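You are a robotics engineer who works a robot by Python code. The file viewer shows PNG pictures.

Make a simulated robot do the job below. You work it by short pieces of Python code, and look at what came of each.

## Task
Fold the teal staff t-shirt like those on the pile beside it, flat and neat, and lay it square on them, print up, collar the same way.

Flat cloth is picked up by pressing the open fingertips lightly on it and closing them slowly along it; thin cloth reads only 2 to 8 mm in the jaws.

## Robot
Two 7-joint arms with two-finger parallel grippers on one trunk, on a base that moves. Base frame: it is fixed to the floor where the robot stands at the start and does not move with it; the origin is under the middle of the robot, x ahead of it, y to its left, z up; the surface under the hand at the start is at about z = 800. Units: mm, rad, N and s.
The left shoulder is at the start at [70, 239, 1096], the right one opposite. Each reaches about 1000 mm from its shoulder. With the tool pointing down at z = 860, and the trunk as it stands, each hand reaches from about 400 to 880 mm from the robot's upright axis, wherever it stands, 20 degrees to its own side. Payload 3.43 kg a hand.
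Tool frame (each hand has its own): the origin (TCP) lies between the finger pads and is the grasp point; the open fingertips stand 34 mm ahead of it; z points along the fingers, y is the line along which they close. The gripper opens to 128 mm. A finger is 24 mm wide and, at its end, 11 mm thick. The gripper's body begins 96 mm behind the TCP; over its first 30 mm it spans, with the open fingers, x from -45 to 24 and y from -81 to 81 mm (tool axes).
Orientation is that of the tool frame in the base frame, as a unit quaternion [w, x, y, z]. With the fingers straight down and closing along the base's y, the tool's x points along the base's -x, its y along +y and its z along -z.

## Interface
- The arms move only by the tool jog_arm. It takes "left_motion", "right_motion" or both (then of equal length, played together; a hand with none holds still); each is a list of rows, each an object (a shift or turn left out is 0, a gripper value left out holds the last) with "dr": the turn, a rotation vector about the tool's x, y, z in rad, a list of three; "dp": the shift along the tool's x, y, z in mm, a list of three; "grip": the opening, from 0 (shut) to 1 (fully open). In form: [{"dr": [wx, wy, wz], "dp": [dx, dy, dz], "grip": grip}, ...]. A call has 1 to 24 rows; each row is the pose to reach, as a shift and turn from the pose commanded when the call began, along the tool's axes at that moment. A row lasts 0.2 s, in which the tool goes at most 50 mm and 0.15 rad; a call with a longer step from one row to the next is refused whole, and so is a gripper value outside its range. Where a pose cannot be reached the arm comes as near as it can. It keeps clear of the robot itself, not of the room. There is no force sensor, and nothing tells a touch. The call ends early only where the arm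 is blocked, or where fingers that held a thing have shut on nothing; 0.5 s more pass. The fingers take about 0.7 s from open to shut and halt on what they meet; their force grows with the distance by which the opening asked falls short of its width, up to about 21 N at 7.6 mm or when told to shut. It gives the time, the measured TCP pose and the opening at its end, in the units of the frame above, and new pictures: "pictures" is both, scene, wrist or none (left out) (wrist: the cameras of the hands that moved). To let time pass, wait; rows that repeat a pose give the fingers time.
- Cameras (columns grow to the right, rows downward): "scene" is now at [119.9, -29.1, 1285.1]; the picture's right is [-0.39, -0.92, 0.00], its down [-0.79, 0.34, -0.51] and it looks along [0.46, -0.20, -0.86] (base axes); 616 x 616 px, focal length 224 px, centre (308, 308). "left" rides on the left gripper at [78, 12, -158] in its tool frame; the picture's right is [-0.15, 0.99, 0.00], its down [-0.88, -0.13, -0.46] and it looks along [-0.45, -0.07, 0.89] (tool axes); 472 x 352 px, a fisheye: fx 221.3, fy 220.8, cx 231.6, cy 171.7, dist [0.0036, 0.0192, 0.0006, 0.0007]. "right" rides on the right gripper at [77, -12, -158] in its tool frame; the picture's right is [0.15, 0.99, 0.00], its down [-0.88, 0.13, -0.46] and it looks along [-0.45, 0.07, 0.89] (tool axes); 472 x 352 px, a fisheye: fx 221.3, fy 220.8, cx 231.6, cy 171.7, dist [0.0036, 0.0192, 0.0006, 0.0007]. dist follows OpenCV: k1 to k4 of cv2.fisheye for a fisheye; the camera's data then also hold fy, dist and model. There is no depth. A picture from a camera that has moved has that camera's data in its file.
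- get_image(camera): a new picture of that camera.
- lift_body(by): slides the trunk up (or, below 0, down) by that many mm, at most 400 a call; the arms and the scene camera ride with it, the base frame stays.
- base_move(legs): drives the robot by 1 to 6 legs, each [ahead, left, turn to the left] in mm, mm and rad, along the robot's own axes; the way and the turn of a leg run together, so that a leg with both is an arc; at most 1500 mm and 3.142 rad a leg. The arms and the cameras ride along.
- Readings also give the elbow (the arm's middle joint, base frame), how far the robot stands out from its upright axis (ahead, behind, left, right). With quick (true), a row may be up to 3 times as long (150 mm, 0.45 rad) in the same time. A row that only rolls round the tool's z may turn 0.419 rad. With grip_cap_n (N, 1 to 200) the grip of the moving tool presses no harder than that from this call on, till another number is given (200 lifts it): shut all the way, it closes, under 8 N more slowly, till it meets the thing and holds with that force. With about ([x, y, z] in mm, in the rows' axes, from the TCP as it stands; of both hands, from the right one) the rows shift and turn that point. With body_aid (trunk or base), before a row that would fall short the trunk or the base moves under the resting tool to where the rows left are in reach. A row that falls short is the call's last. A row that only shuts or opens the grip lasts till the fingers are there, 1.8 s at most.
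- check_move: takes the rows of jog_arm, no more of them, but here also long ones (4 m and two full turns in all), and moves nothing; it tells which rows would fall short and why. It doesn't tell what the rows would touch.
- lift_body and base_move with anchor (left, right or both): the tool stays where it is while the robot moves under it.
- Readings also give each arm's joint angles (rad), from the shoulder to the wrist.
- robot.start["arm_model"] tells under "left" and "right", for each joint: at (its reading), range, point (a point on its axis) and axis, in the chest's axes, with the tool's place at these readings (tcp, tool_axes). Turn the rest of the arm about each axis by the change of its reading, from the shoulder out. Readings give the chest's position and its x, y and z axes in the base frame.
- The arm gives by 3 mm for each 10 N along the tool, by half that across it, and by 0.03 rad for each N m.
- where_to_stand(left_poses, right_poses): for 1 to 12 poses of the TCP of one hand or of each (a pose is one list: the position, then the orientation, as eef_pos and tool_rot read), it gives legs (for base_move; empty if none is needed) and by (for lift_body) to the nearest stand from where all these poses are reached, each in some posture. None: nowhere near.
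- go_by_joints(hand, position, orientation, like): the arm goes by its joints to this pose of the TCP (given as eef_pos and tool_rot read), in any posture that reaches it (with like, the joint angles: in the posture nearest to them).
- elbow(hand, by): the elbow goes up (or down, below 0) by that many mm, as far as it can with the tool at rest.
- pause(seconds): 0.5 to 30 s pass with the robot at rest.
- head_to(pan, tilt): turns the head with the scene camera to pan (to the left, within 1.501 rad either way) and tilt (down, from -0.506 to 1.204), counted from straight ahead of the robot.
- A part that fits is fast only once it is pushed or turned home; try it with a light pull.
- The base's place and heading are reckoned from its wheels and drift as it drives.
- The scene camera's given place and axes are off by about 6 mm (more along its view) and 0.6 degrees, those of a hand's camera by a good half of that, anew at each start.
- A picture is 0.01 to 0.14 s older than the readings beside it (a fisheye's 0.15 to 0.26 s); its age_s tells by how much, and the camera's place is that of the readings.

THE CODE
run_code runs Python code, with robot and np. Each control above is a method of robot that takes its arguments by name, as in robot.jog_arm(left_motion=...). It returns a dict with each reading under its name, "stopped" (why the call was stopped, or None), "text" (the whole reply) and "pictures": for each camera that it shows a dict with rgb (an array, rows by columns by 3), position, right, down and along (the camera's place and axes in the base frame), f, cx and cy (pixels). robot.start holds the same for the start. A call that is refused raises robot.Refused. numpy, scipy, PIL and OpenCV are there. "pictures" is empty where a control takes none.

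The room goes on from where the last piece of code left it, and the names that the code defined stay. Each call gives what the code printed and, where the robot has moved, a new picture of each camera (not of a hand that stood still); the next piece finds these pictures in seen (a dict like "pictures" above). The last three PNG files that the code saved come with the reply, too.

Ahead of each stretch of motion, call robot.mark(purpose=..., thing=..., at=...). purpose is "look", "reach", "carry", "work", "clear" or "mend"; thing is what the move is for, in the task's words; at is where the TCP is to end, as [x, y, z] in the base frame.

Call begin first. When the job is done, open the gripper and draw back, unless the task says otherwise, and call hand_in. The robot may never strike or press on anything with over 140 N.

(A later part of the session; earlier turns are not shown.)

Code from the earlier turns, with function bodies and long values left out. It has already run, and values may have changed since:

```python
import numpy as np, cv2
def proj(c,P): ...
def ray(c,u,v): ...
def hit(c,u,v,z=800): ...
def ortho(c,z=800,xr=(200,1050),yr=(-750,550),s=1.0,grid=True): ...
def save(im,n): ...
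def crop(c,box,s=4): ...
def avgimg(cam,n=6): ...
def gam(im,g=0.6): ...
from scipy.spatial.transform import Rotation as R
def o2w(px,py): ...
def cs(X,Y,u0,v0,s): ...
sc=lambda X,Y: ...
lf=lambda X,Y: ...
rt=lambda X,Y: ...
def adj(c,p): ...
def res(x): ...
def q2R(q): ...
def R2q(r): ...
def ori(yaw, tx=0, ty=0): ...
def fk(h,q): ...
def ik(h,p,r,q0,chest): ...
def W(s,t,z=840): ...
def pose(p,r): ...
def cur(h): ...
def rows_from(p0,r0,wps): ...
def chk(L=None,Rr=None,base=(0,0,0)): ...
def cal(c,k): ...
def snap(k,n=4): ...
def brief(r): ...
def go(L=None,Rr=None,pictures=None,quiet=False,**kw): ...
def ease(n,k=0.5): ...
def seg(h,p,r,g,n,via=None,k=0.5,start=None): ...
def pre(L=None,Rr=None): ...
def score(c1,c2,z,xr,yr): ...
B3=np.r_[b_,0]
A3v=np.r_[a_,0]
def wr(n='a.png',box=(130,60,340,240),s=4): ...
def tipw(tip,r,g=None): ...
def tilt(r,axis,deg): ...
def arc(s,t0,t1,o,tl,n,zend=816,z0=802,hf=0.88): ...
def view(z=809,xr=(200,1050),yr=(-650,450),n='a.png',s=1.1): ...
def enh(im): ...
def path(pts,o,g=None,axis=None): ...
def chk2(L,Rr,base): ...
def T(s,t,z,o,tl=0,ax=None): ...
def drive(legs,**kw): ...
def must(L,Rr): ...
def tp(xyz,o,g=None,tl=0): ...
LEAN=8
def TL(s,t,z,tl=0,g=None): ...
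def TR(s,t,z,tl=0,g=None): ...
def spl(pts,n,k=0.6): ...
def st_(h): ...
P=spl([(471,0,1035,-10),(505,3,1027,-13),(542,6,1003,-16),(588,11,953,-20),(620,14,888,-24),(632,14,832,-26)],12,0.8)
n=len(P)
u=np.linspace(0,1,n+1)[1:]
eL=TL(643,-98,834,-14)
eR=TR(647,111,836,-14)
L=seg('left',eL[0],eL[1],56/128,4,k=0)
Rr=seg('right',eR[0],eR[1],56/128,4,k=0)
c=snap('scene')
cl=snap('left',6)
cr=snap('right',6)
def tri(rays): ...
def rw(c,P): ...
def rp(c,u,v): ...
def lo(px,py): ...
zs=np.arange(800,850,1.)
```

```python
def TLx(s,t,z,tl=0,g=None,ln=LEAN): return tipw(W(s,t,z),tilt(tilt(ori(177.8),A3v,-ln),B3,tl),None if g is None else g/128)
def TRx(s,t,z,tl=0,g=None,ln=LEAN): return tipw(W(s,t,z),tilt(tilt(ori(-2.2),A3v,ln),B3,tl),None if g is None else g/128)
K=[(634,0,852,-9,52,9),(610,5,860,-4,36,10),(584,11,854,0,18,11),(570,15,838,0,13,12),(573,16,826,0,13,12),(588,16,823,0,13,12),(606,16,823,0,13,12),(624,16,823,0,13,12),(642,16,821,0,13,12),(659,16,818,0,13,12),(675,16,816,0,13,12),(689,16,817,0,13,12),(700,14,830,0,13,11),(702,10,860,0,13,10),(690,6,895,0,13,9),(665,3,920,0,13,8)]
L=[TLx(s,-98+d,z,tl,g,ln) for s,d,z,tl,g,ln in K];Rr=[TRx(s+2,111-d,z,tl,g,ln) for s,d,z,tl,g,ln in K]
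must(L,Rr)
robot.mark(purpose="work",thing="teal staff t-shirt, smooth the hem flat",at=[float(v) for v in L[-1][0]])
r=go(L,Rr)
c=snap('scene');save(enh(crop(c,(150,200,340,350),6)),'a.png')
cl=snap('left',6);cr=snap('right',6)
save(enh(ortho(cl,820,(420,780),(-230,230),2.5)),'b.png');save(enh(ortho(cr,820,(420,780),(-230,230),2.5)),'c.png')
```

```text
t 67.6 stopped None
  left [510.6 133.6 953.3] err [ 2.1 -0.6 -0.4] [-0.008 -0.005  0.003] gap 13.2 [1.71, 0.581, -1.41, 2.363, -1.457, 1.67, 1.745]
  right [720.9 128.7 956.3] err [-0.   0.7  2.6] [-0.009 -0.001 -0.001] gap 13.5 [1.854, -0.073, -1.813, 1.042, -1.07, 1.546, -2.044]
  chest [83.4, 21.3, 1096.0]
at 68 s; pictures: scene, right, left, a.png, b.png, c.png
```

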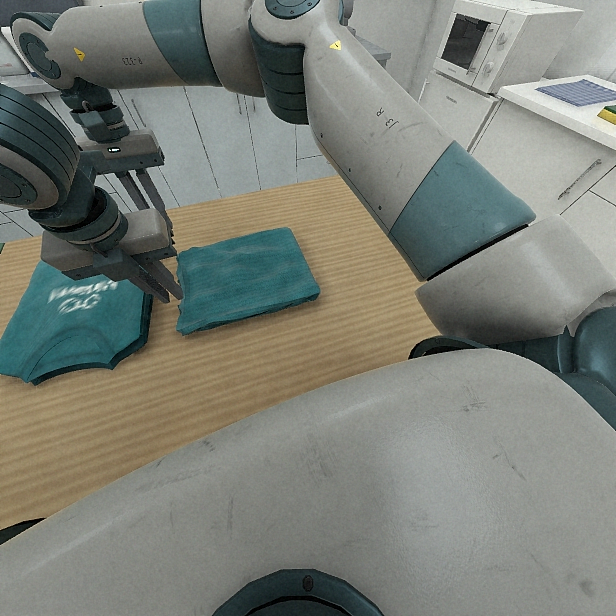

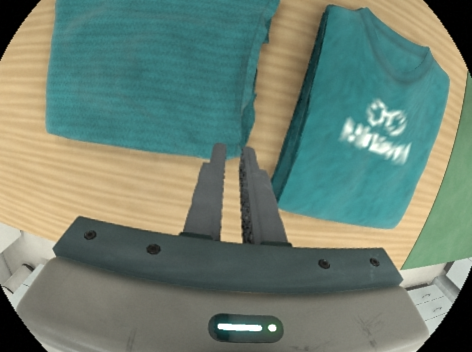

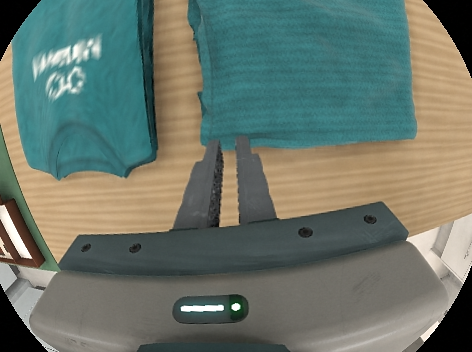

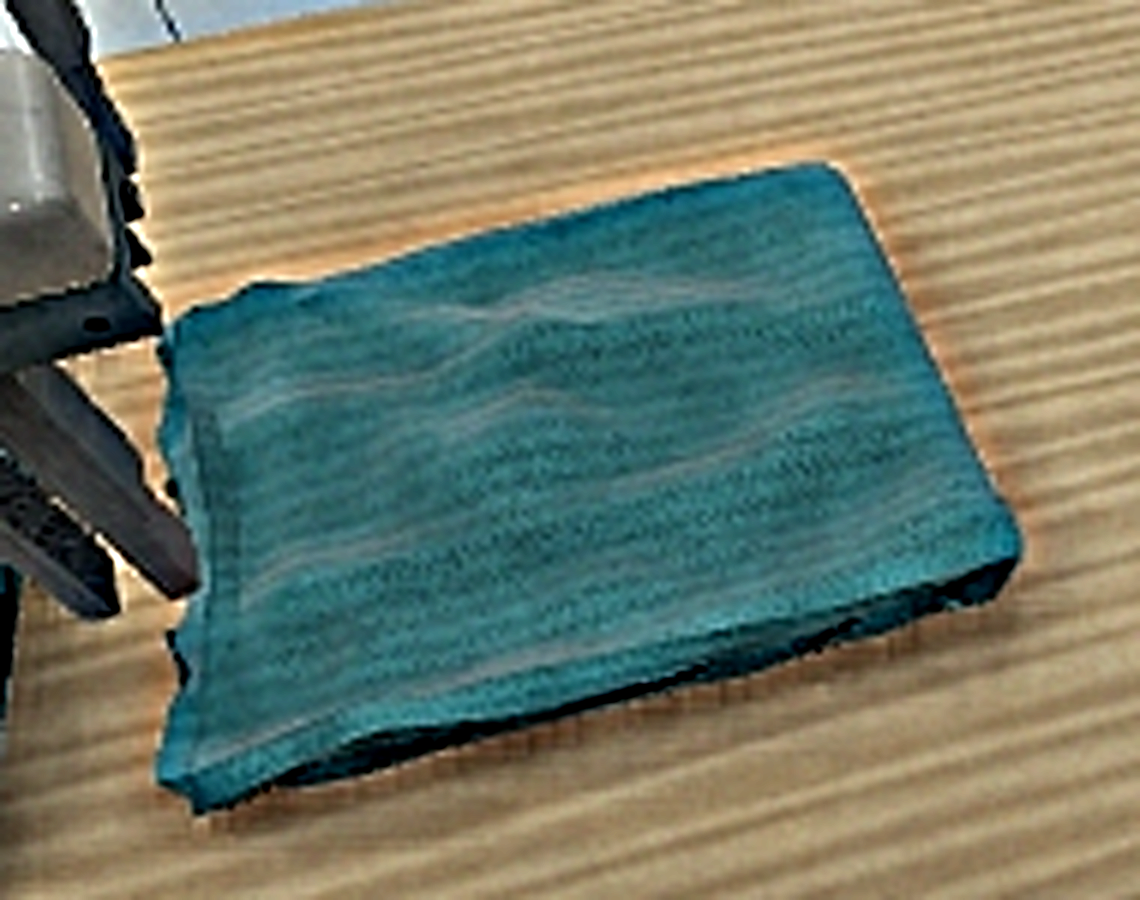

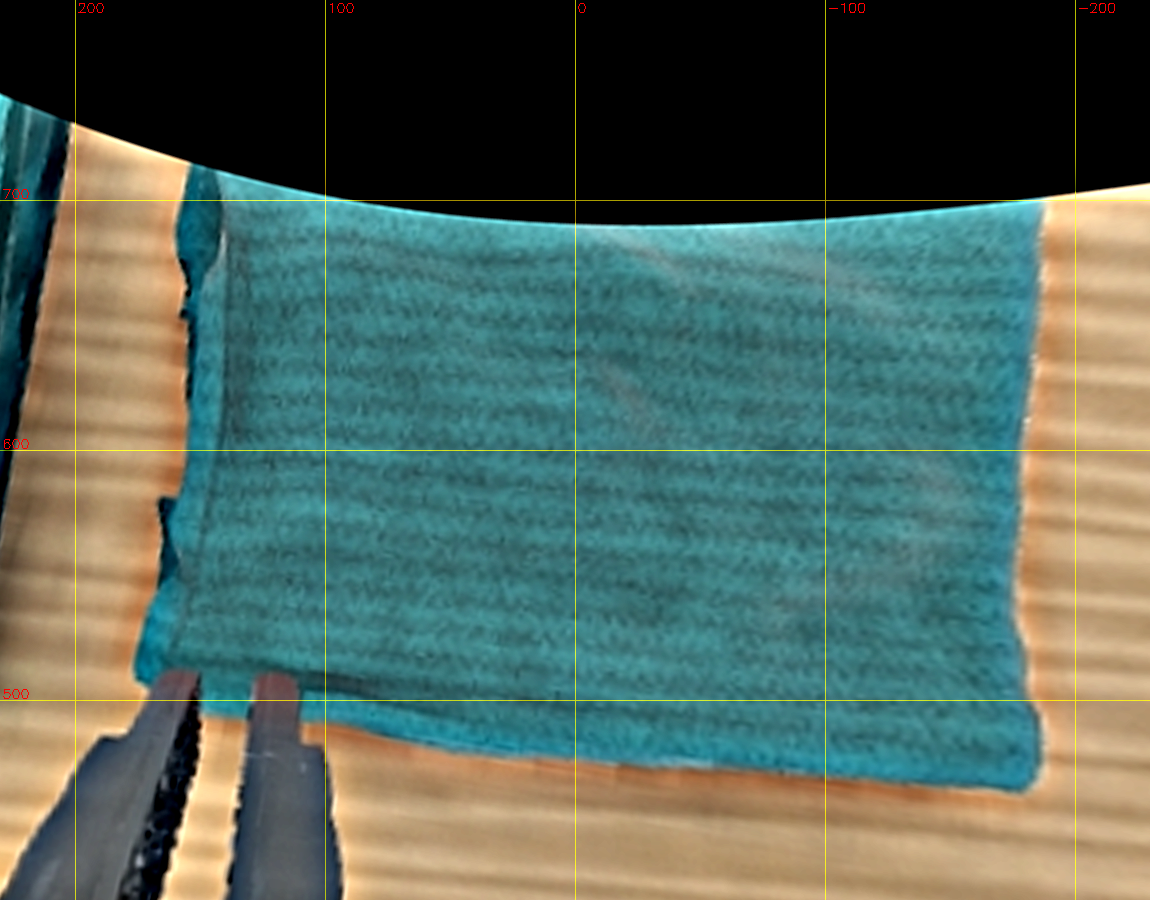

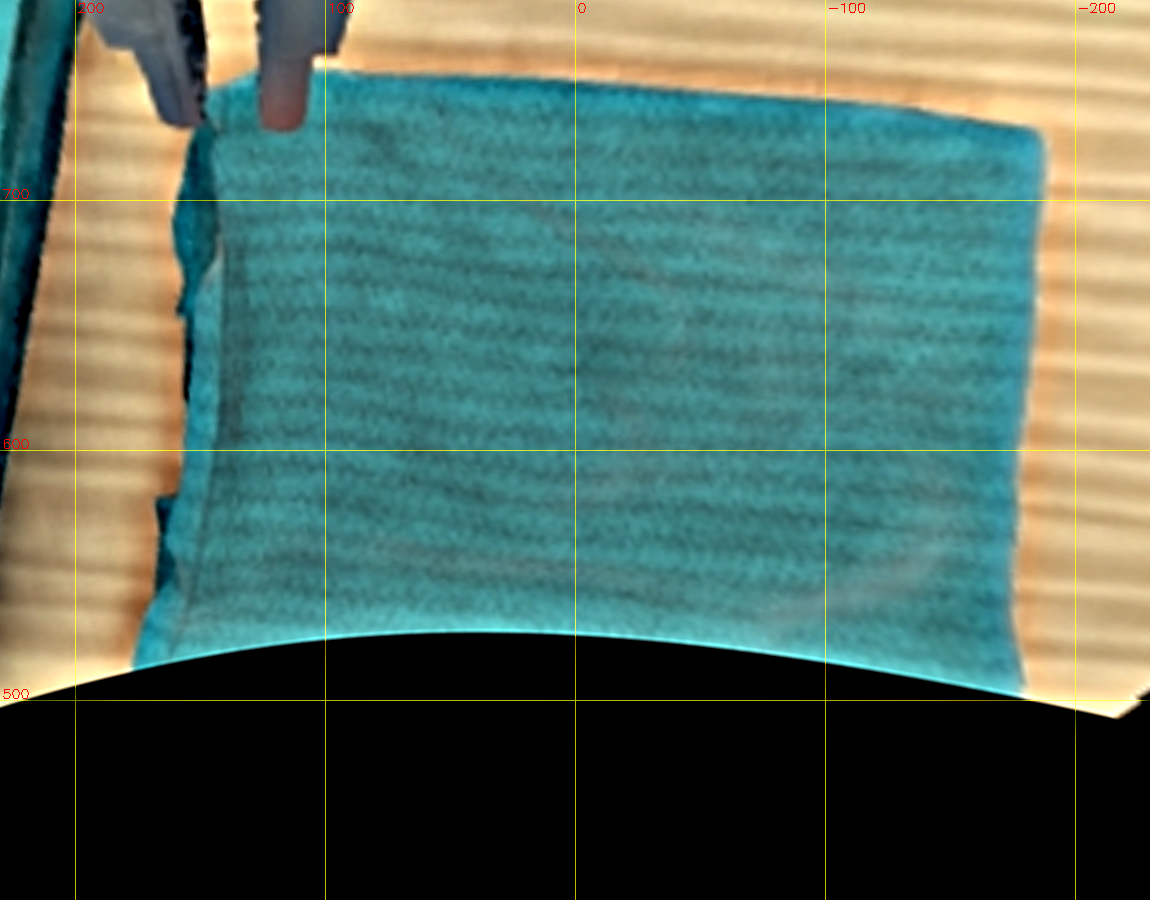

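```python
c=snap('scene',8);cl=snap('left',8);cr=snap('right',8);V5=dict(scene=c,left=cl,right=cr)
save(enh(ortho(cl,838,(440,880),(150,560),2.2)),'a.png');save(enh(ortho(cr,838,(440,880),(150,560),2.2)),'b.png');save(enh(ortho(c,838,(440,880),(150,560),2.2)),'c.png')
print(cl['position'],cr['position'])
```

```text
[ 563.991  120.255 1119.903] [ 664.793  119.102 1123.049]
at 68 s; pictures: a.png, b.png, c.png
```

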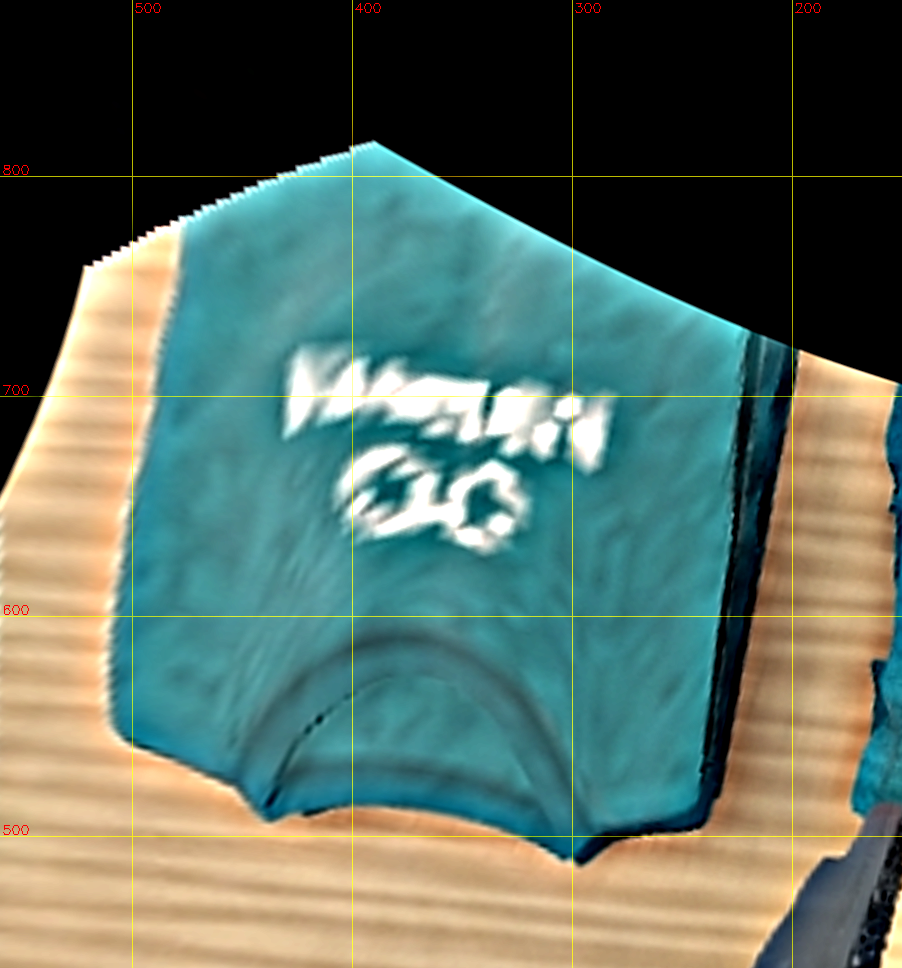

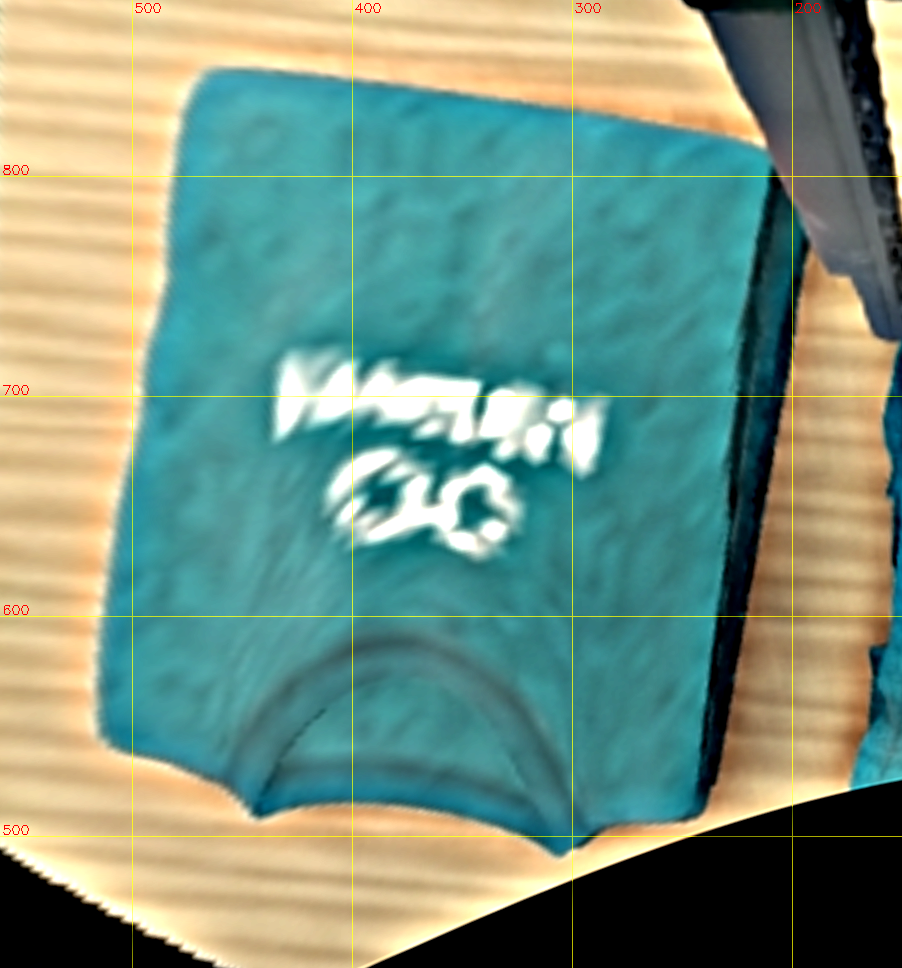

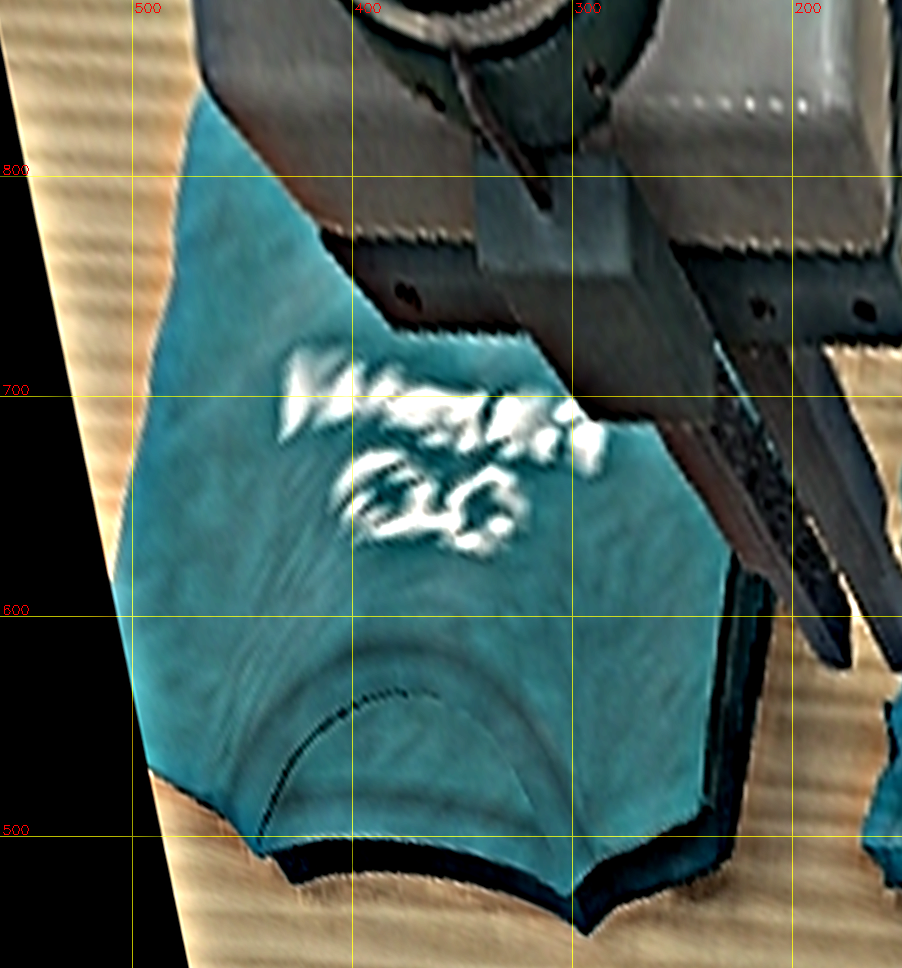

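```python
tL=TLx(372,-106,858,6,60);tR=TRx(374,106,858,6,60)
L=seg('left',tL[0],tL[1],60/128,10,via=tL[0]+[0,60,60]);Rr=seg('right',tR[0],tR[1],60/128,10,via=tR[0]+[0,60,60])
must(L,Rr)
robot.mark(purpose="reach",thing="teal staff t-shirt, fold edge",at=[float(v) for v in tL[0]])
r=go(L,Rr)
c=snap('scene',6);cl=snap('left',6);cr=snap('right',6)
save(enh(ortho(cl,815,(420,780),(-260,-20),3)),'a.png');save(enh(ortho(cr,815,(420,780),(-260,-20),3)),'b.png')
print(cl['position'],cr['position'])
```

```text
t 71.2 stopped None
  left [ 486.6 -163.5  892.4] err [ 0.5 -1.8  0.9] [-0.008 -0.003  0.004] gap 60.2 [1.688, -0.215, -1.583, 1.787, -1.564, 1.653, 1.944]
  right [ 708.2 -167.2  891.4] err [ 0.7  1.  -0.1] [-0.005 -0.001 -0.001] gap 60.2 [1.817, 0.609, -1.881, 1.583, -1.196, 1.396, -2.215]
  chest [83.3, 17.9, 1096.5]
[ 538.792 -194.333 1057.21 ] [ 651.593 -193.48  1056.189]
at 71 s; pictures: scene, right, left, a.png, b.png
```

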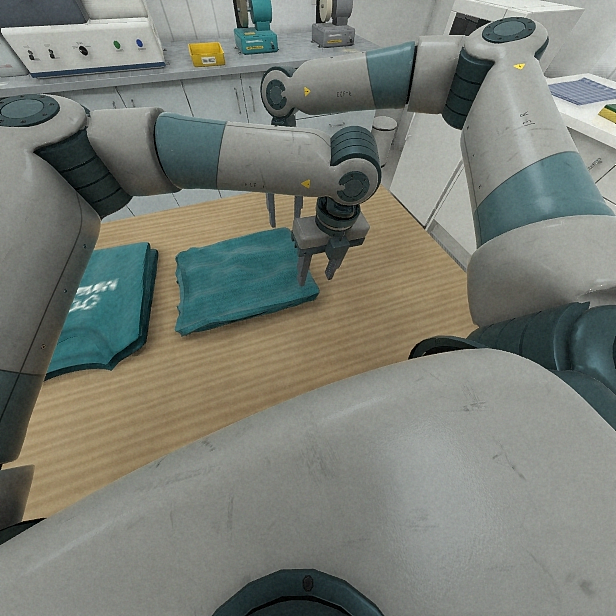

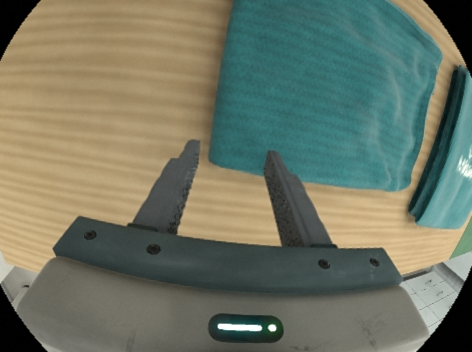

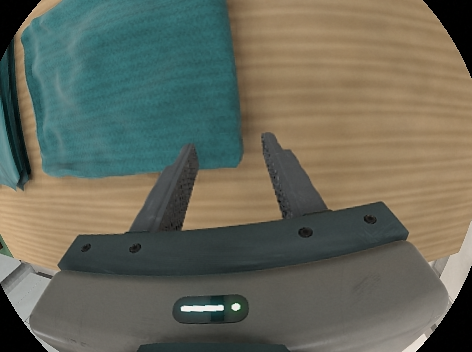

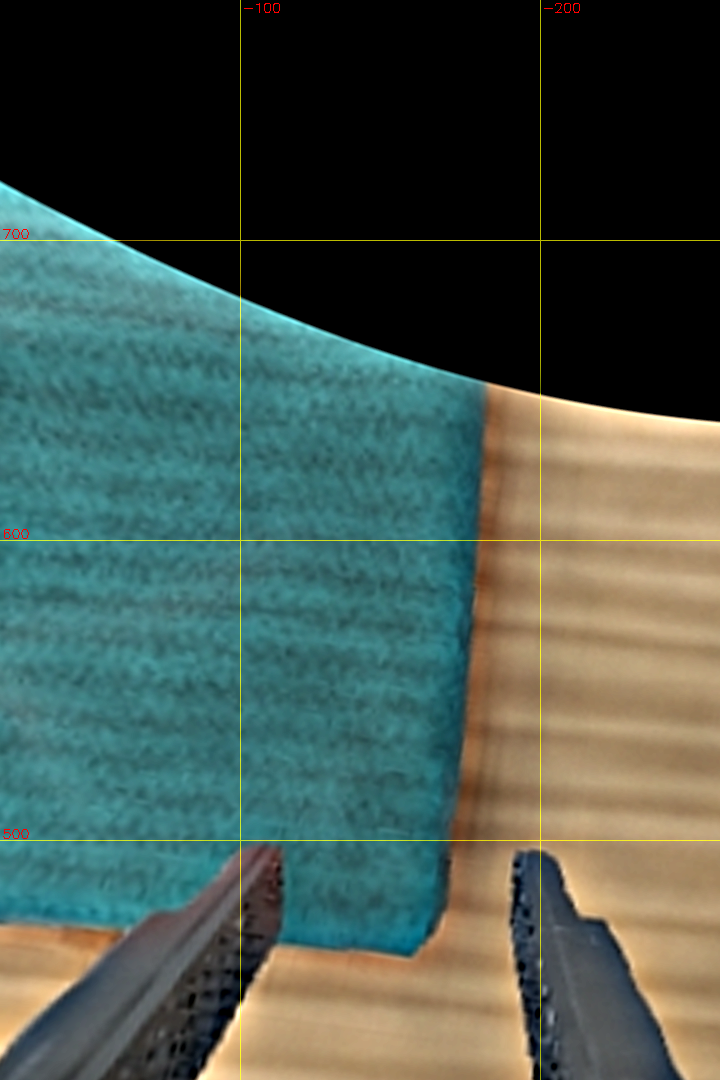

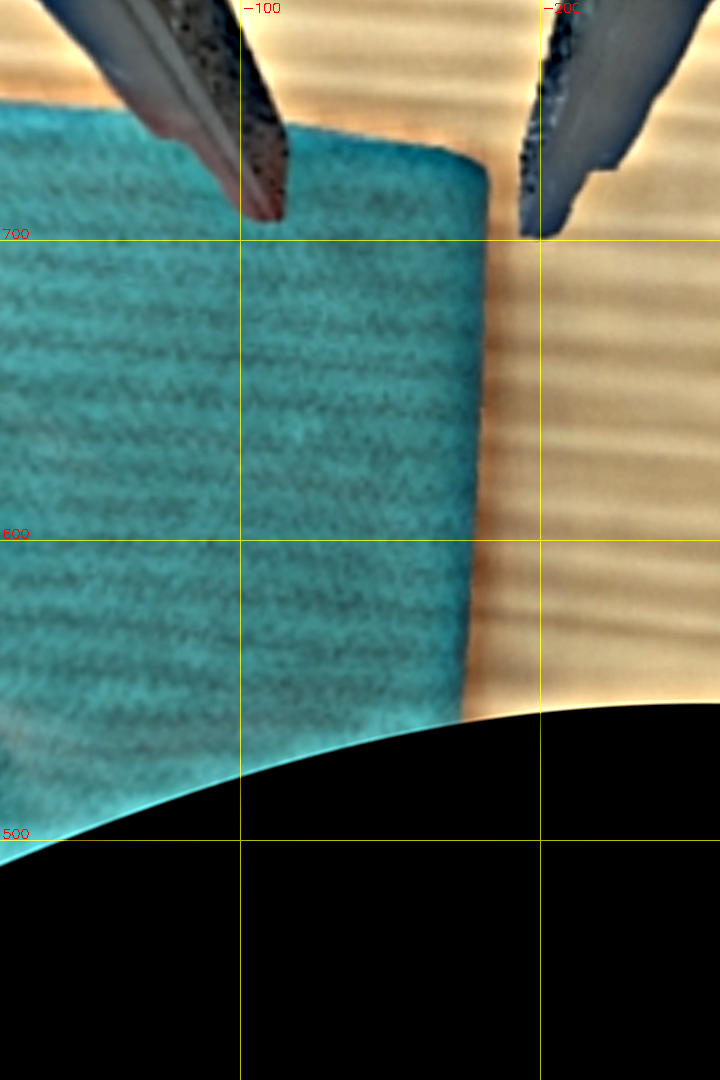

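```python
nL,nR=360.4,356.0
def both(ds,z,tl,g,dt=0): return TLx(nL+ds,-106-dt,z,tl,g),TRx(nR+ds,106+dt,z,tl,g)
tL,tR=both(28,808,5,84)
L=seg('left',tL[0],tL[1],84/128,6,via=tL[0]+[0,0,35],k=1);Rr=seg('right',tR[0],tR[1],84/128,6,via=tR[0]+[0,0,35],k=1)
must(L,Rr);r=go(L,Rr);wr(box=(110,40,360,230),s=4)
```

```text
t 73.2 stopped None
  left [ 487.  -146.8  843.2] err [ 0.2 -2.1  1.7] [-0.007 -0.005  0.005] gap 85.0 [1.616, -0.173, -1.658, 1.845, -1.651, 1.595, 1.969]
  right [ 708.2 -156.4  842.2] err [0.3 1.3 0.7] [-0.012 -0.001 -0.003] gap 82.5 [1.742, 0.583, -1.897, 1.58, -1.255, 1.335, -2.196]
  chest [83.2, 18.1, 1096.5]
at 73 s; pictures: scene, right, left, a.png
```

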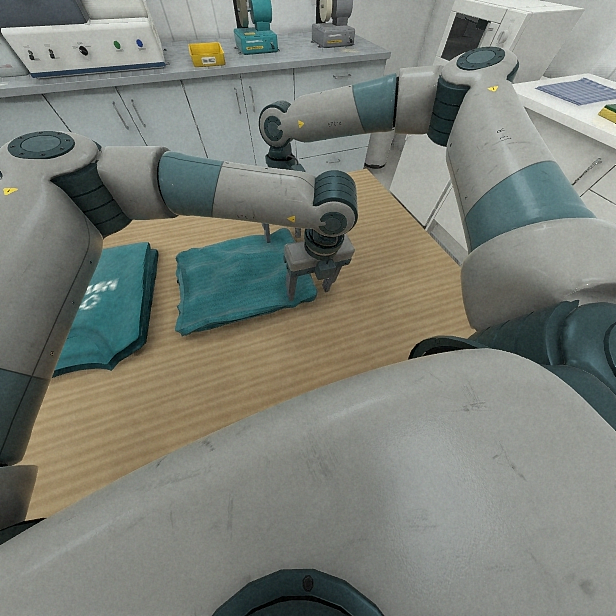

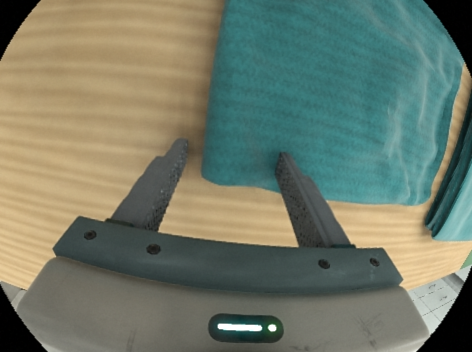

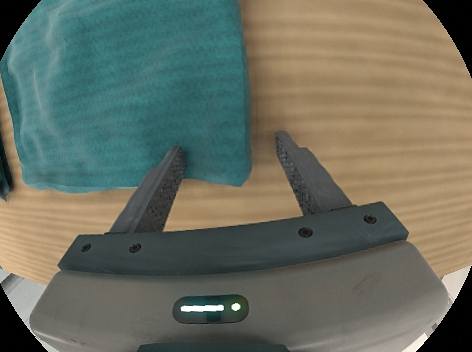

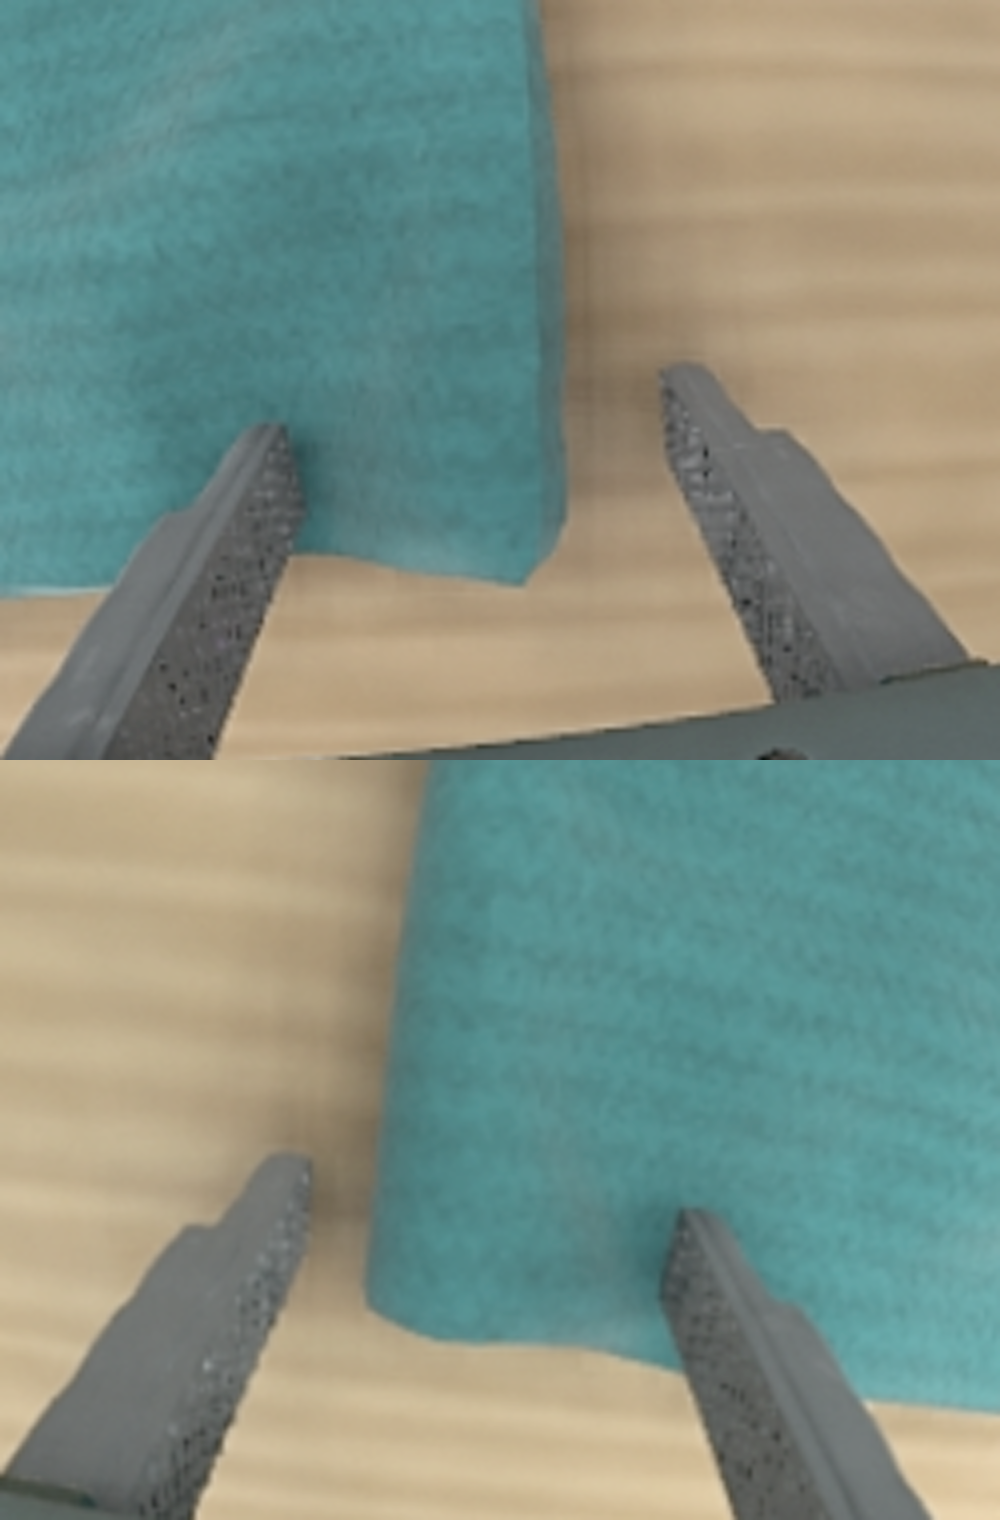

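```python
tL,tR=both(14,807,6.5,56)
robot.mark(purpose="work",thing="teal staff t-shirt, pinch the fold edge",at=[float(v) for v in tL[0]])
L=seg('left',tL[0],tL[1],56/128,5,k=0);Rr=seg('right',tR[0],tR[1],56/128,5,k=0)
must(L,Rr);r=go(L,Rr);wr(box=(110,40,360,230),s=4)
c=snap('scene',6);save(enh(crop(c,(150,200,340,350),6)),'b.png')
```

```text
t 74.8 stopped None
  left [ 486.5 -161.4  842.3] err [ 0.3 -1.8  1.8] [-0.007 -0.001  0.005] gap 56.5 [1.62, -0.22, -1.663, 1.787, -1.639, 1.611, 1.955]
  right [ 708.  -170.5  841. ] err [0.6 2.  0.5] [-0.008 -0.003 -0.003] gap 56.2 [1.735, 0.62, -1.888, 1.587, -1.255, 1.33, -2.225]
  chest [83.1, 17.9, 1096.5]
at 75 s; pictures: scene, right, left, a.png, b.png
```

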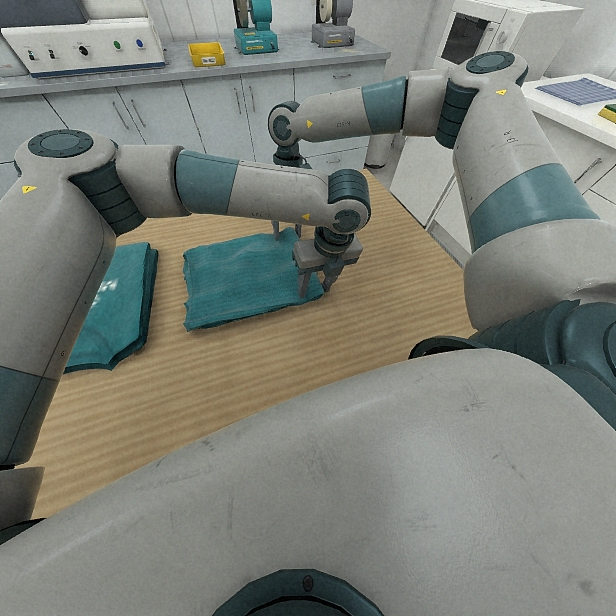

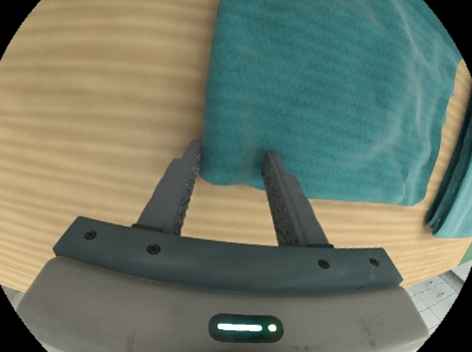

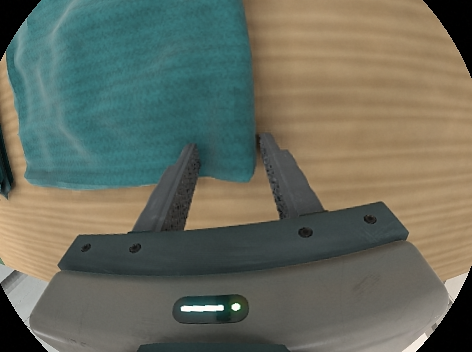

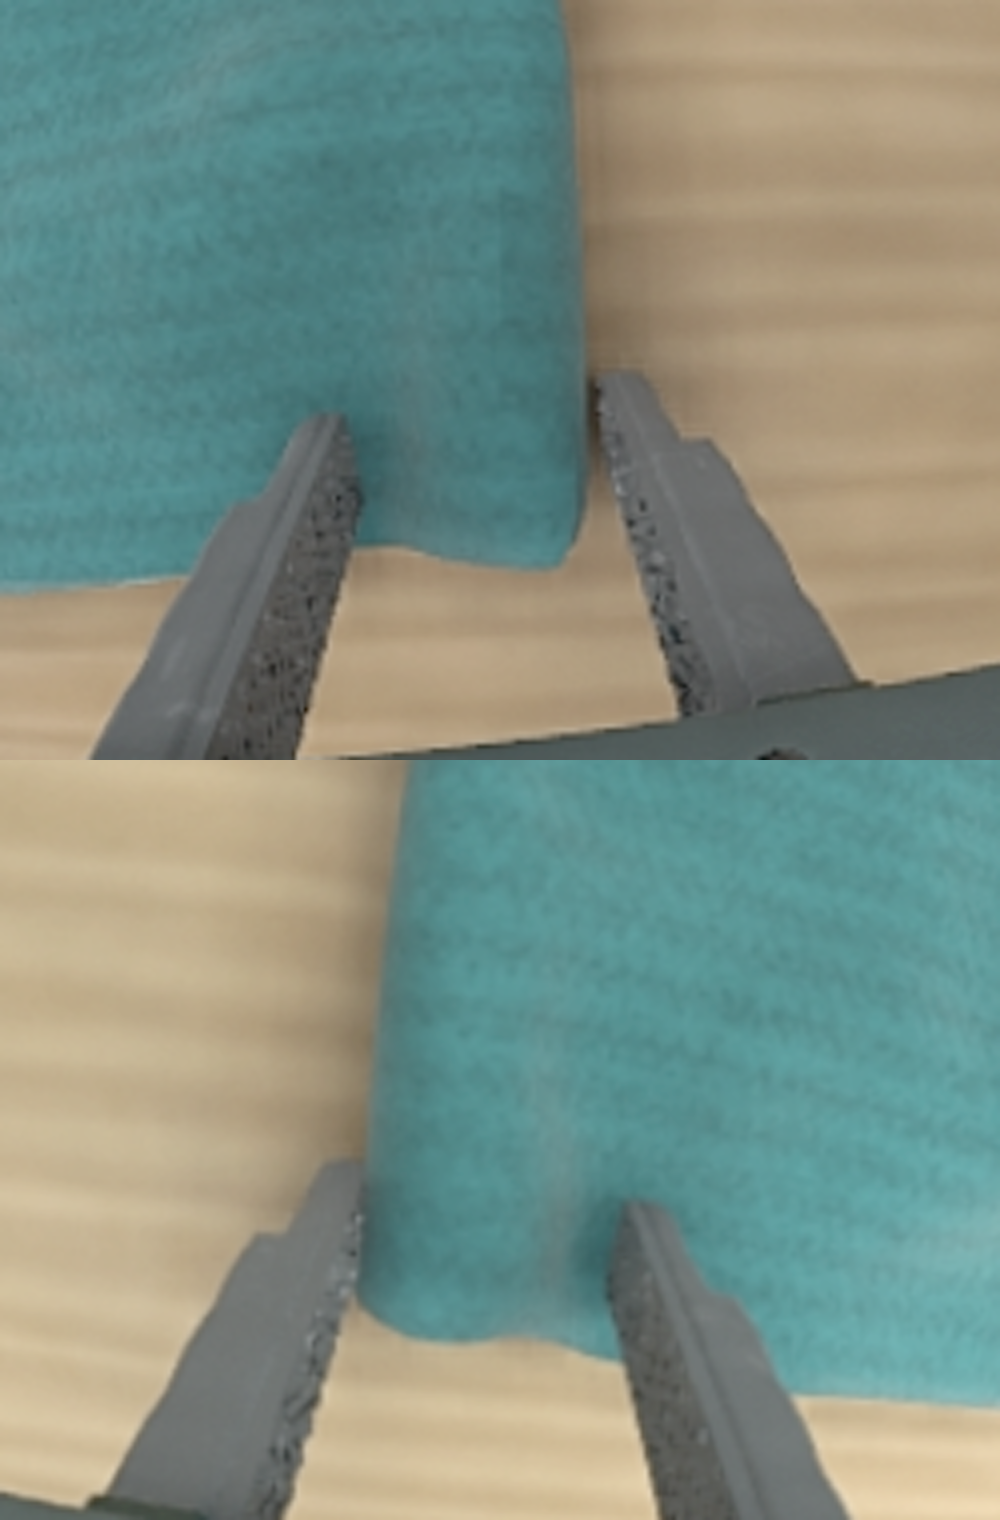

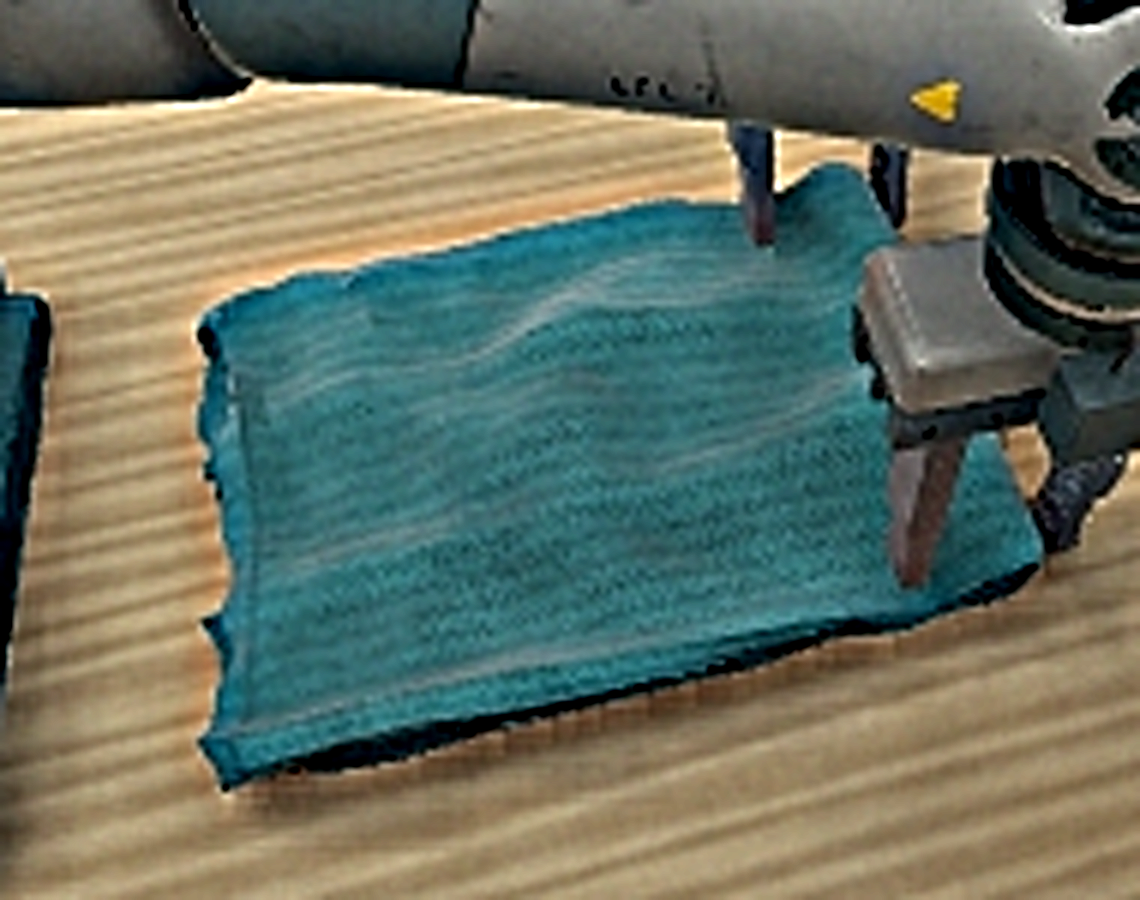

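```python
K=[(15,804.5,7,52),(17,804,8,46),(19,804,9,40),(21,804,10.5,34),(23,804,12,28),(24.5,804,14,22),(26,804.5,16,15),(27,805,17,8),(27,805,18,0),(27,805,18,0)]
LR=[both(*k) for k in K];L=[a for a,b in LR];Rr=[b for a,b in LR]
must(L,Rr);r=go(L,Rr);wr(box=(110,40,360,230),s=4)
c=snap('scene',6);save(enh(crop(c,(150,200,340,350),6)),'b.png')
```

```text
t 77.5 stopped None
  left [ 486.5 -156.3  839.7] err [ 0.  -3.1  2.7] [-0.008  0.003  0.005] gap 8.5 [1.646, -0.318, -1.716, 1.662, -1.548, 1.733, 1.901]
  right [ 708.2 -165.   839.7] err [0.6 1.1 2.7] [-0.013  0.005 -0.002] gap 10.0 [1.677, 0.696, -1.829, 1.581, -1.159, 1.229, -2.347]
  chest [82.2, 17.4, 1095.6]
at 78 s; pictures: scene, right, left, a.png, b.png
```

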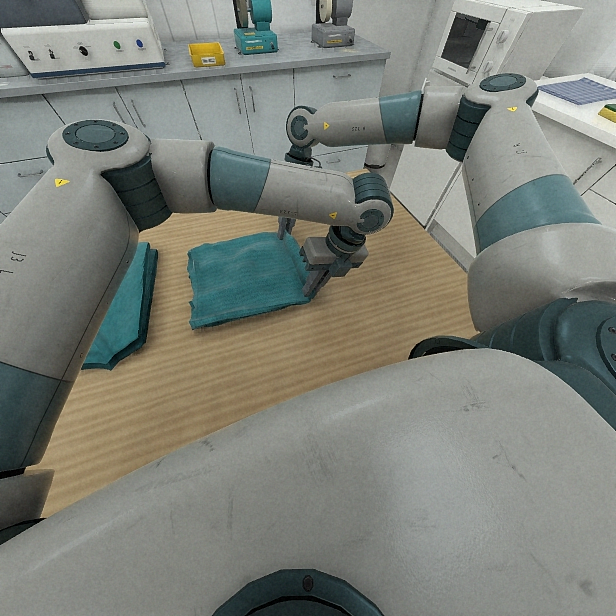

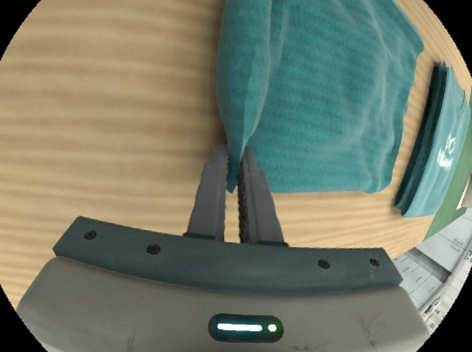

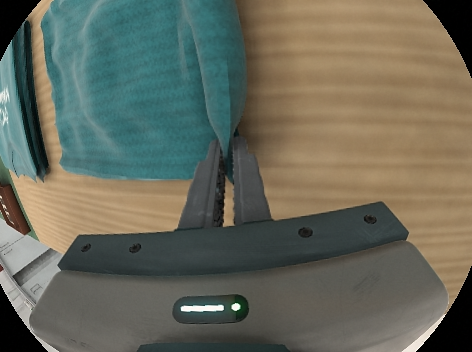

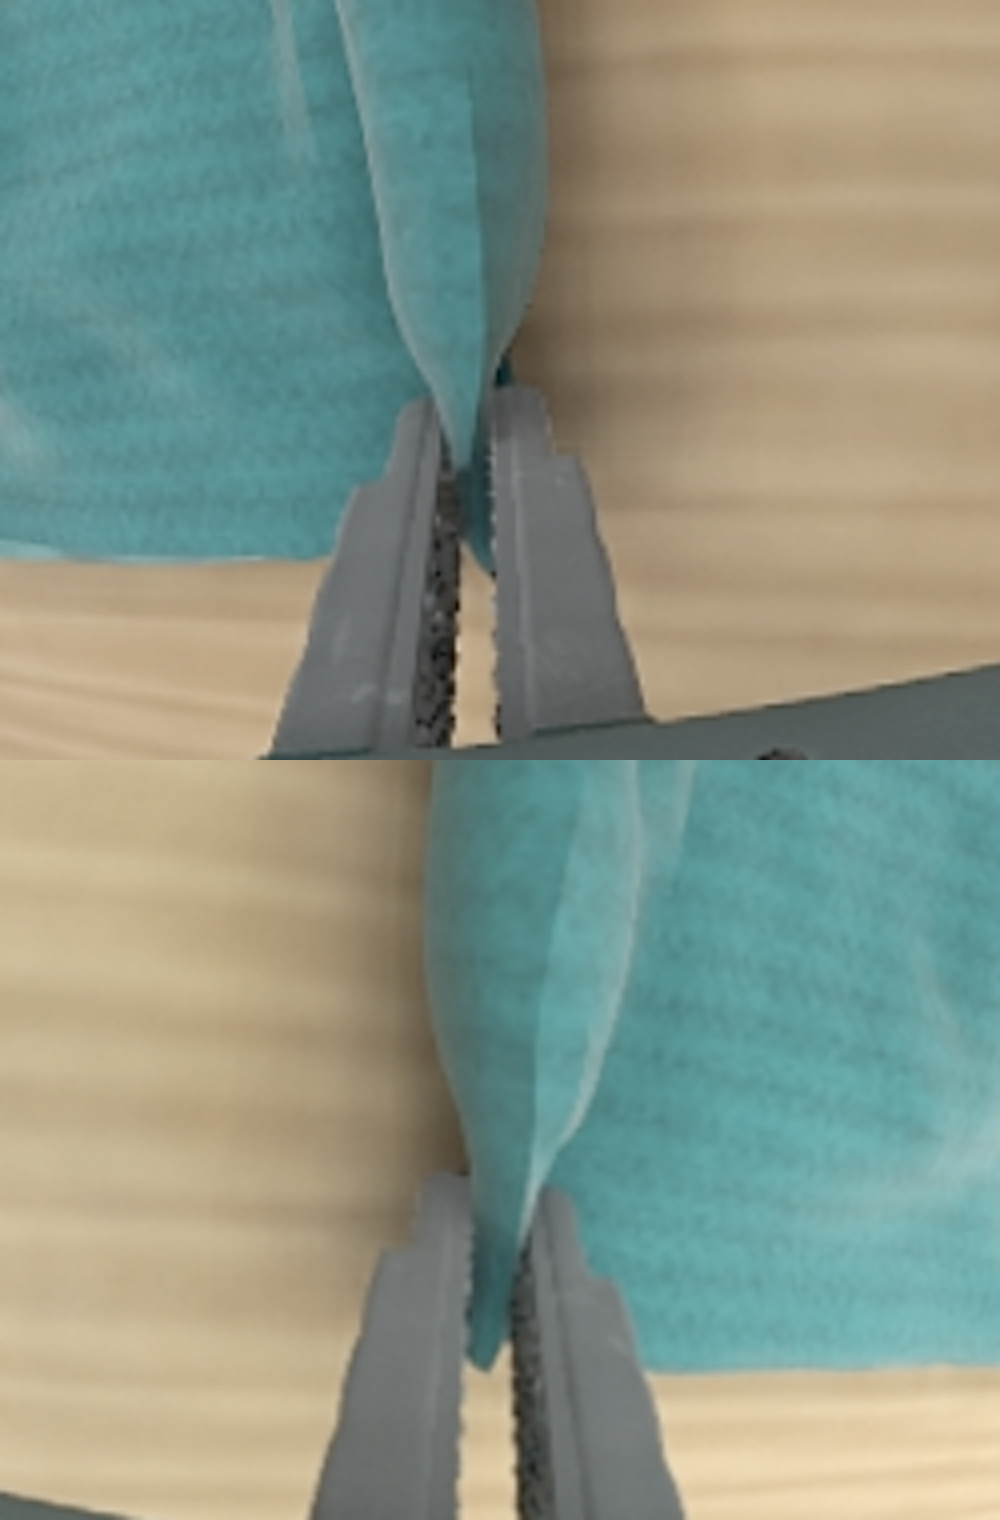

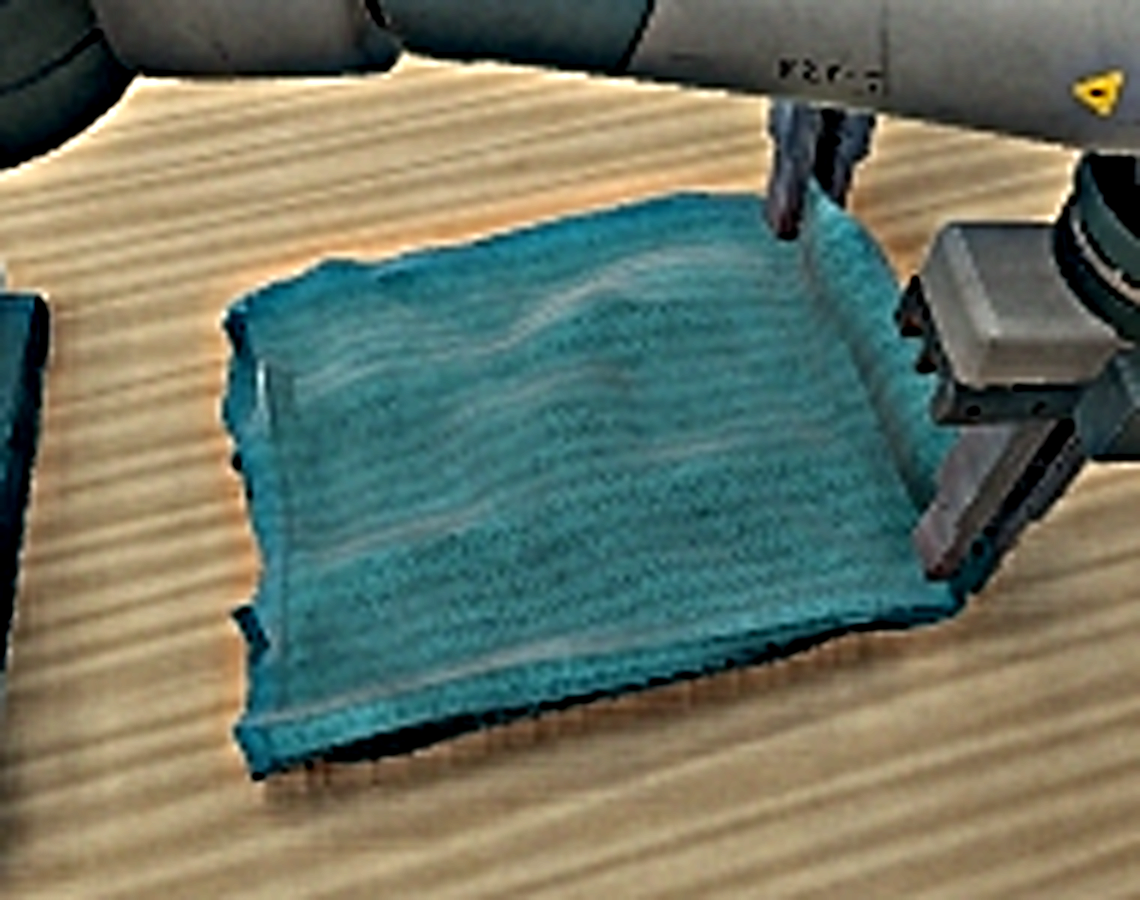

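```python
def pair(c,psi,tl,w=106,g=None,skew=2.2,ln=LEAN):
    Rz=R.from_euler('z',psi,degrees=True);c=np.array(c,float);gg=None if g is None else g/128
    rl=Rz*tilt(tilt(ori(177.8),A3v,-ln),B3,tl);rr=Rz*tilt(tilt(ori(-2.2),A3v,ln),B3,tl)
    d=Rz.apply(w*B3-skew*A3v)
    return tipw(c-d,rl,gg),tipw(c+d,rr,gg)
def pairs(P,**k):
    LR=[pair(p[:3],p[3],p[4],p[5] if len(p)>5 else 106,**k) for p in P];return [a for a,b in LR],[b for a,b in LR]
c0=W(385.2,0,805);print(c0)
P=spl([(*c0,0,18,106),(598,-138,850,0,16,107),(599,-100,930,0,10,108),(600,-45,1020,0,5,108),(598,5,1100,-2,0,108),(585,30,1160,-10,0,108)],16,0.7)
L,Rr=pairs(P);must(L,Rr)
robot.mark(purpose="carry",thing="teal staff t-shirt, to the pile",at=[float(v) for v in L[-1][0]])
r=go(L,Rr)
c=snap('scene',4);save(gam(crop(c,(60,60,400,400),3),0.8),'a.png')
```

```text
[ 597.43 -149.27  805.  ]
t 82.7 stopped None
  left [ 477.    56.2 1194.1] err [1.7 0.2 0.4] [-0.01  -0.004  0.005] gap 8.2 [2.203, 0.384, -1.297, 1.969, -0.958, 1.742, 1.499]
  right [ 695.5    3.1 1195.3] err [ 0.8 -0.9  1.6] [-0.003  0.002 -0.002] gap 9.8 [2.18, 0.134, -1.745, 1.038, -0.873, 1.857, -1.977]
  chest [83.0, 20.0, 1096.0]
at 83 s; pictures: scene, right, left, a.png
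```

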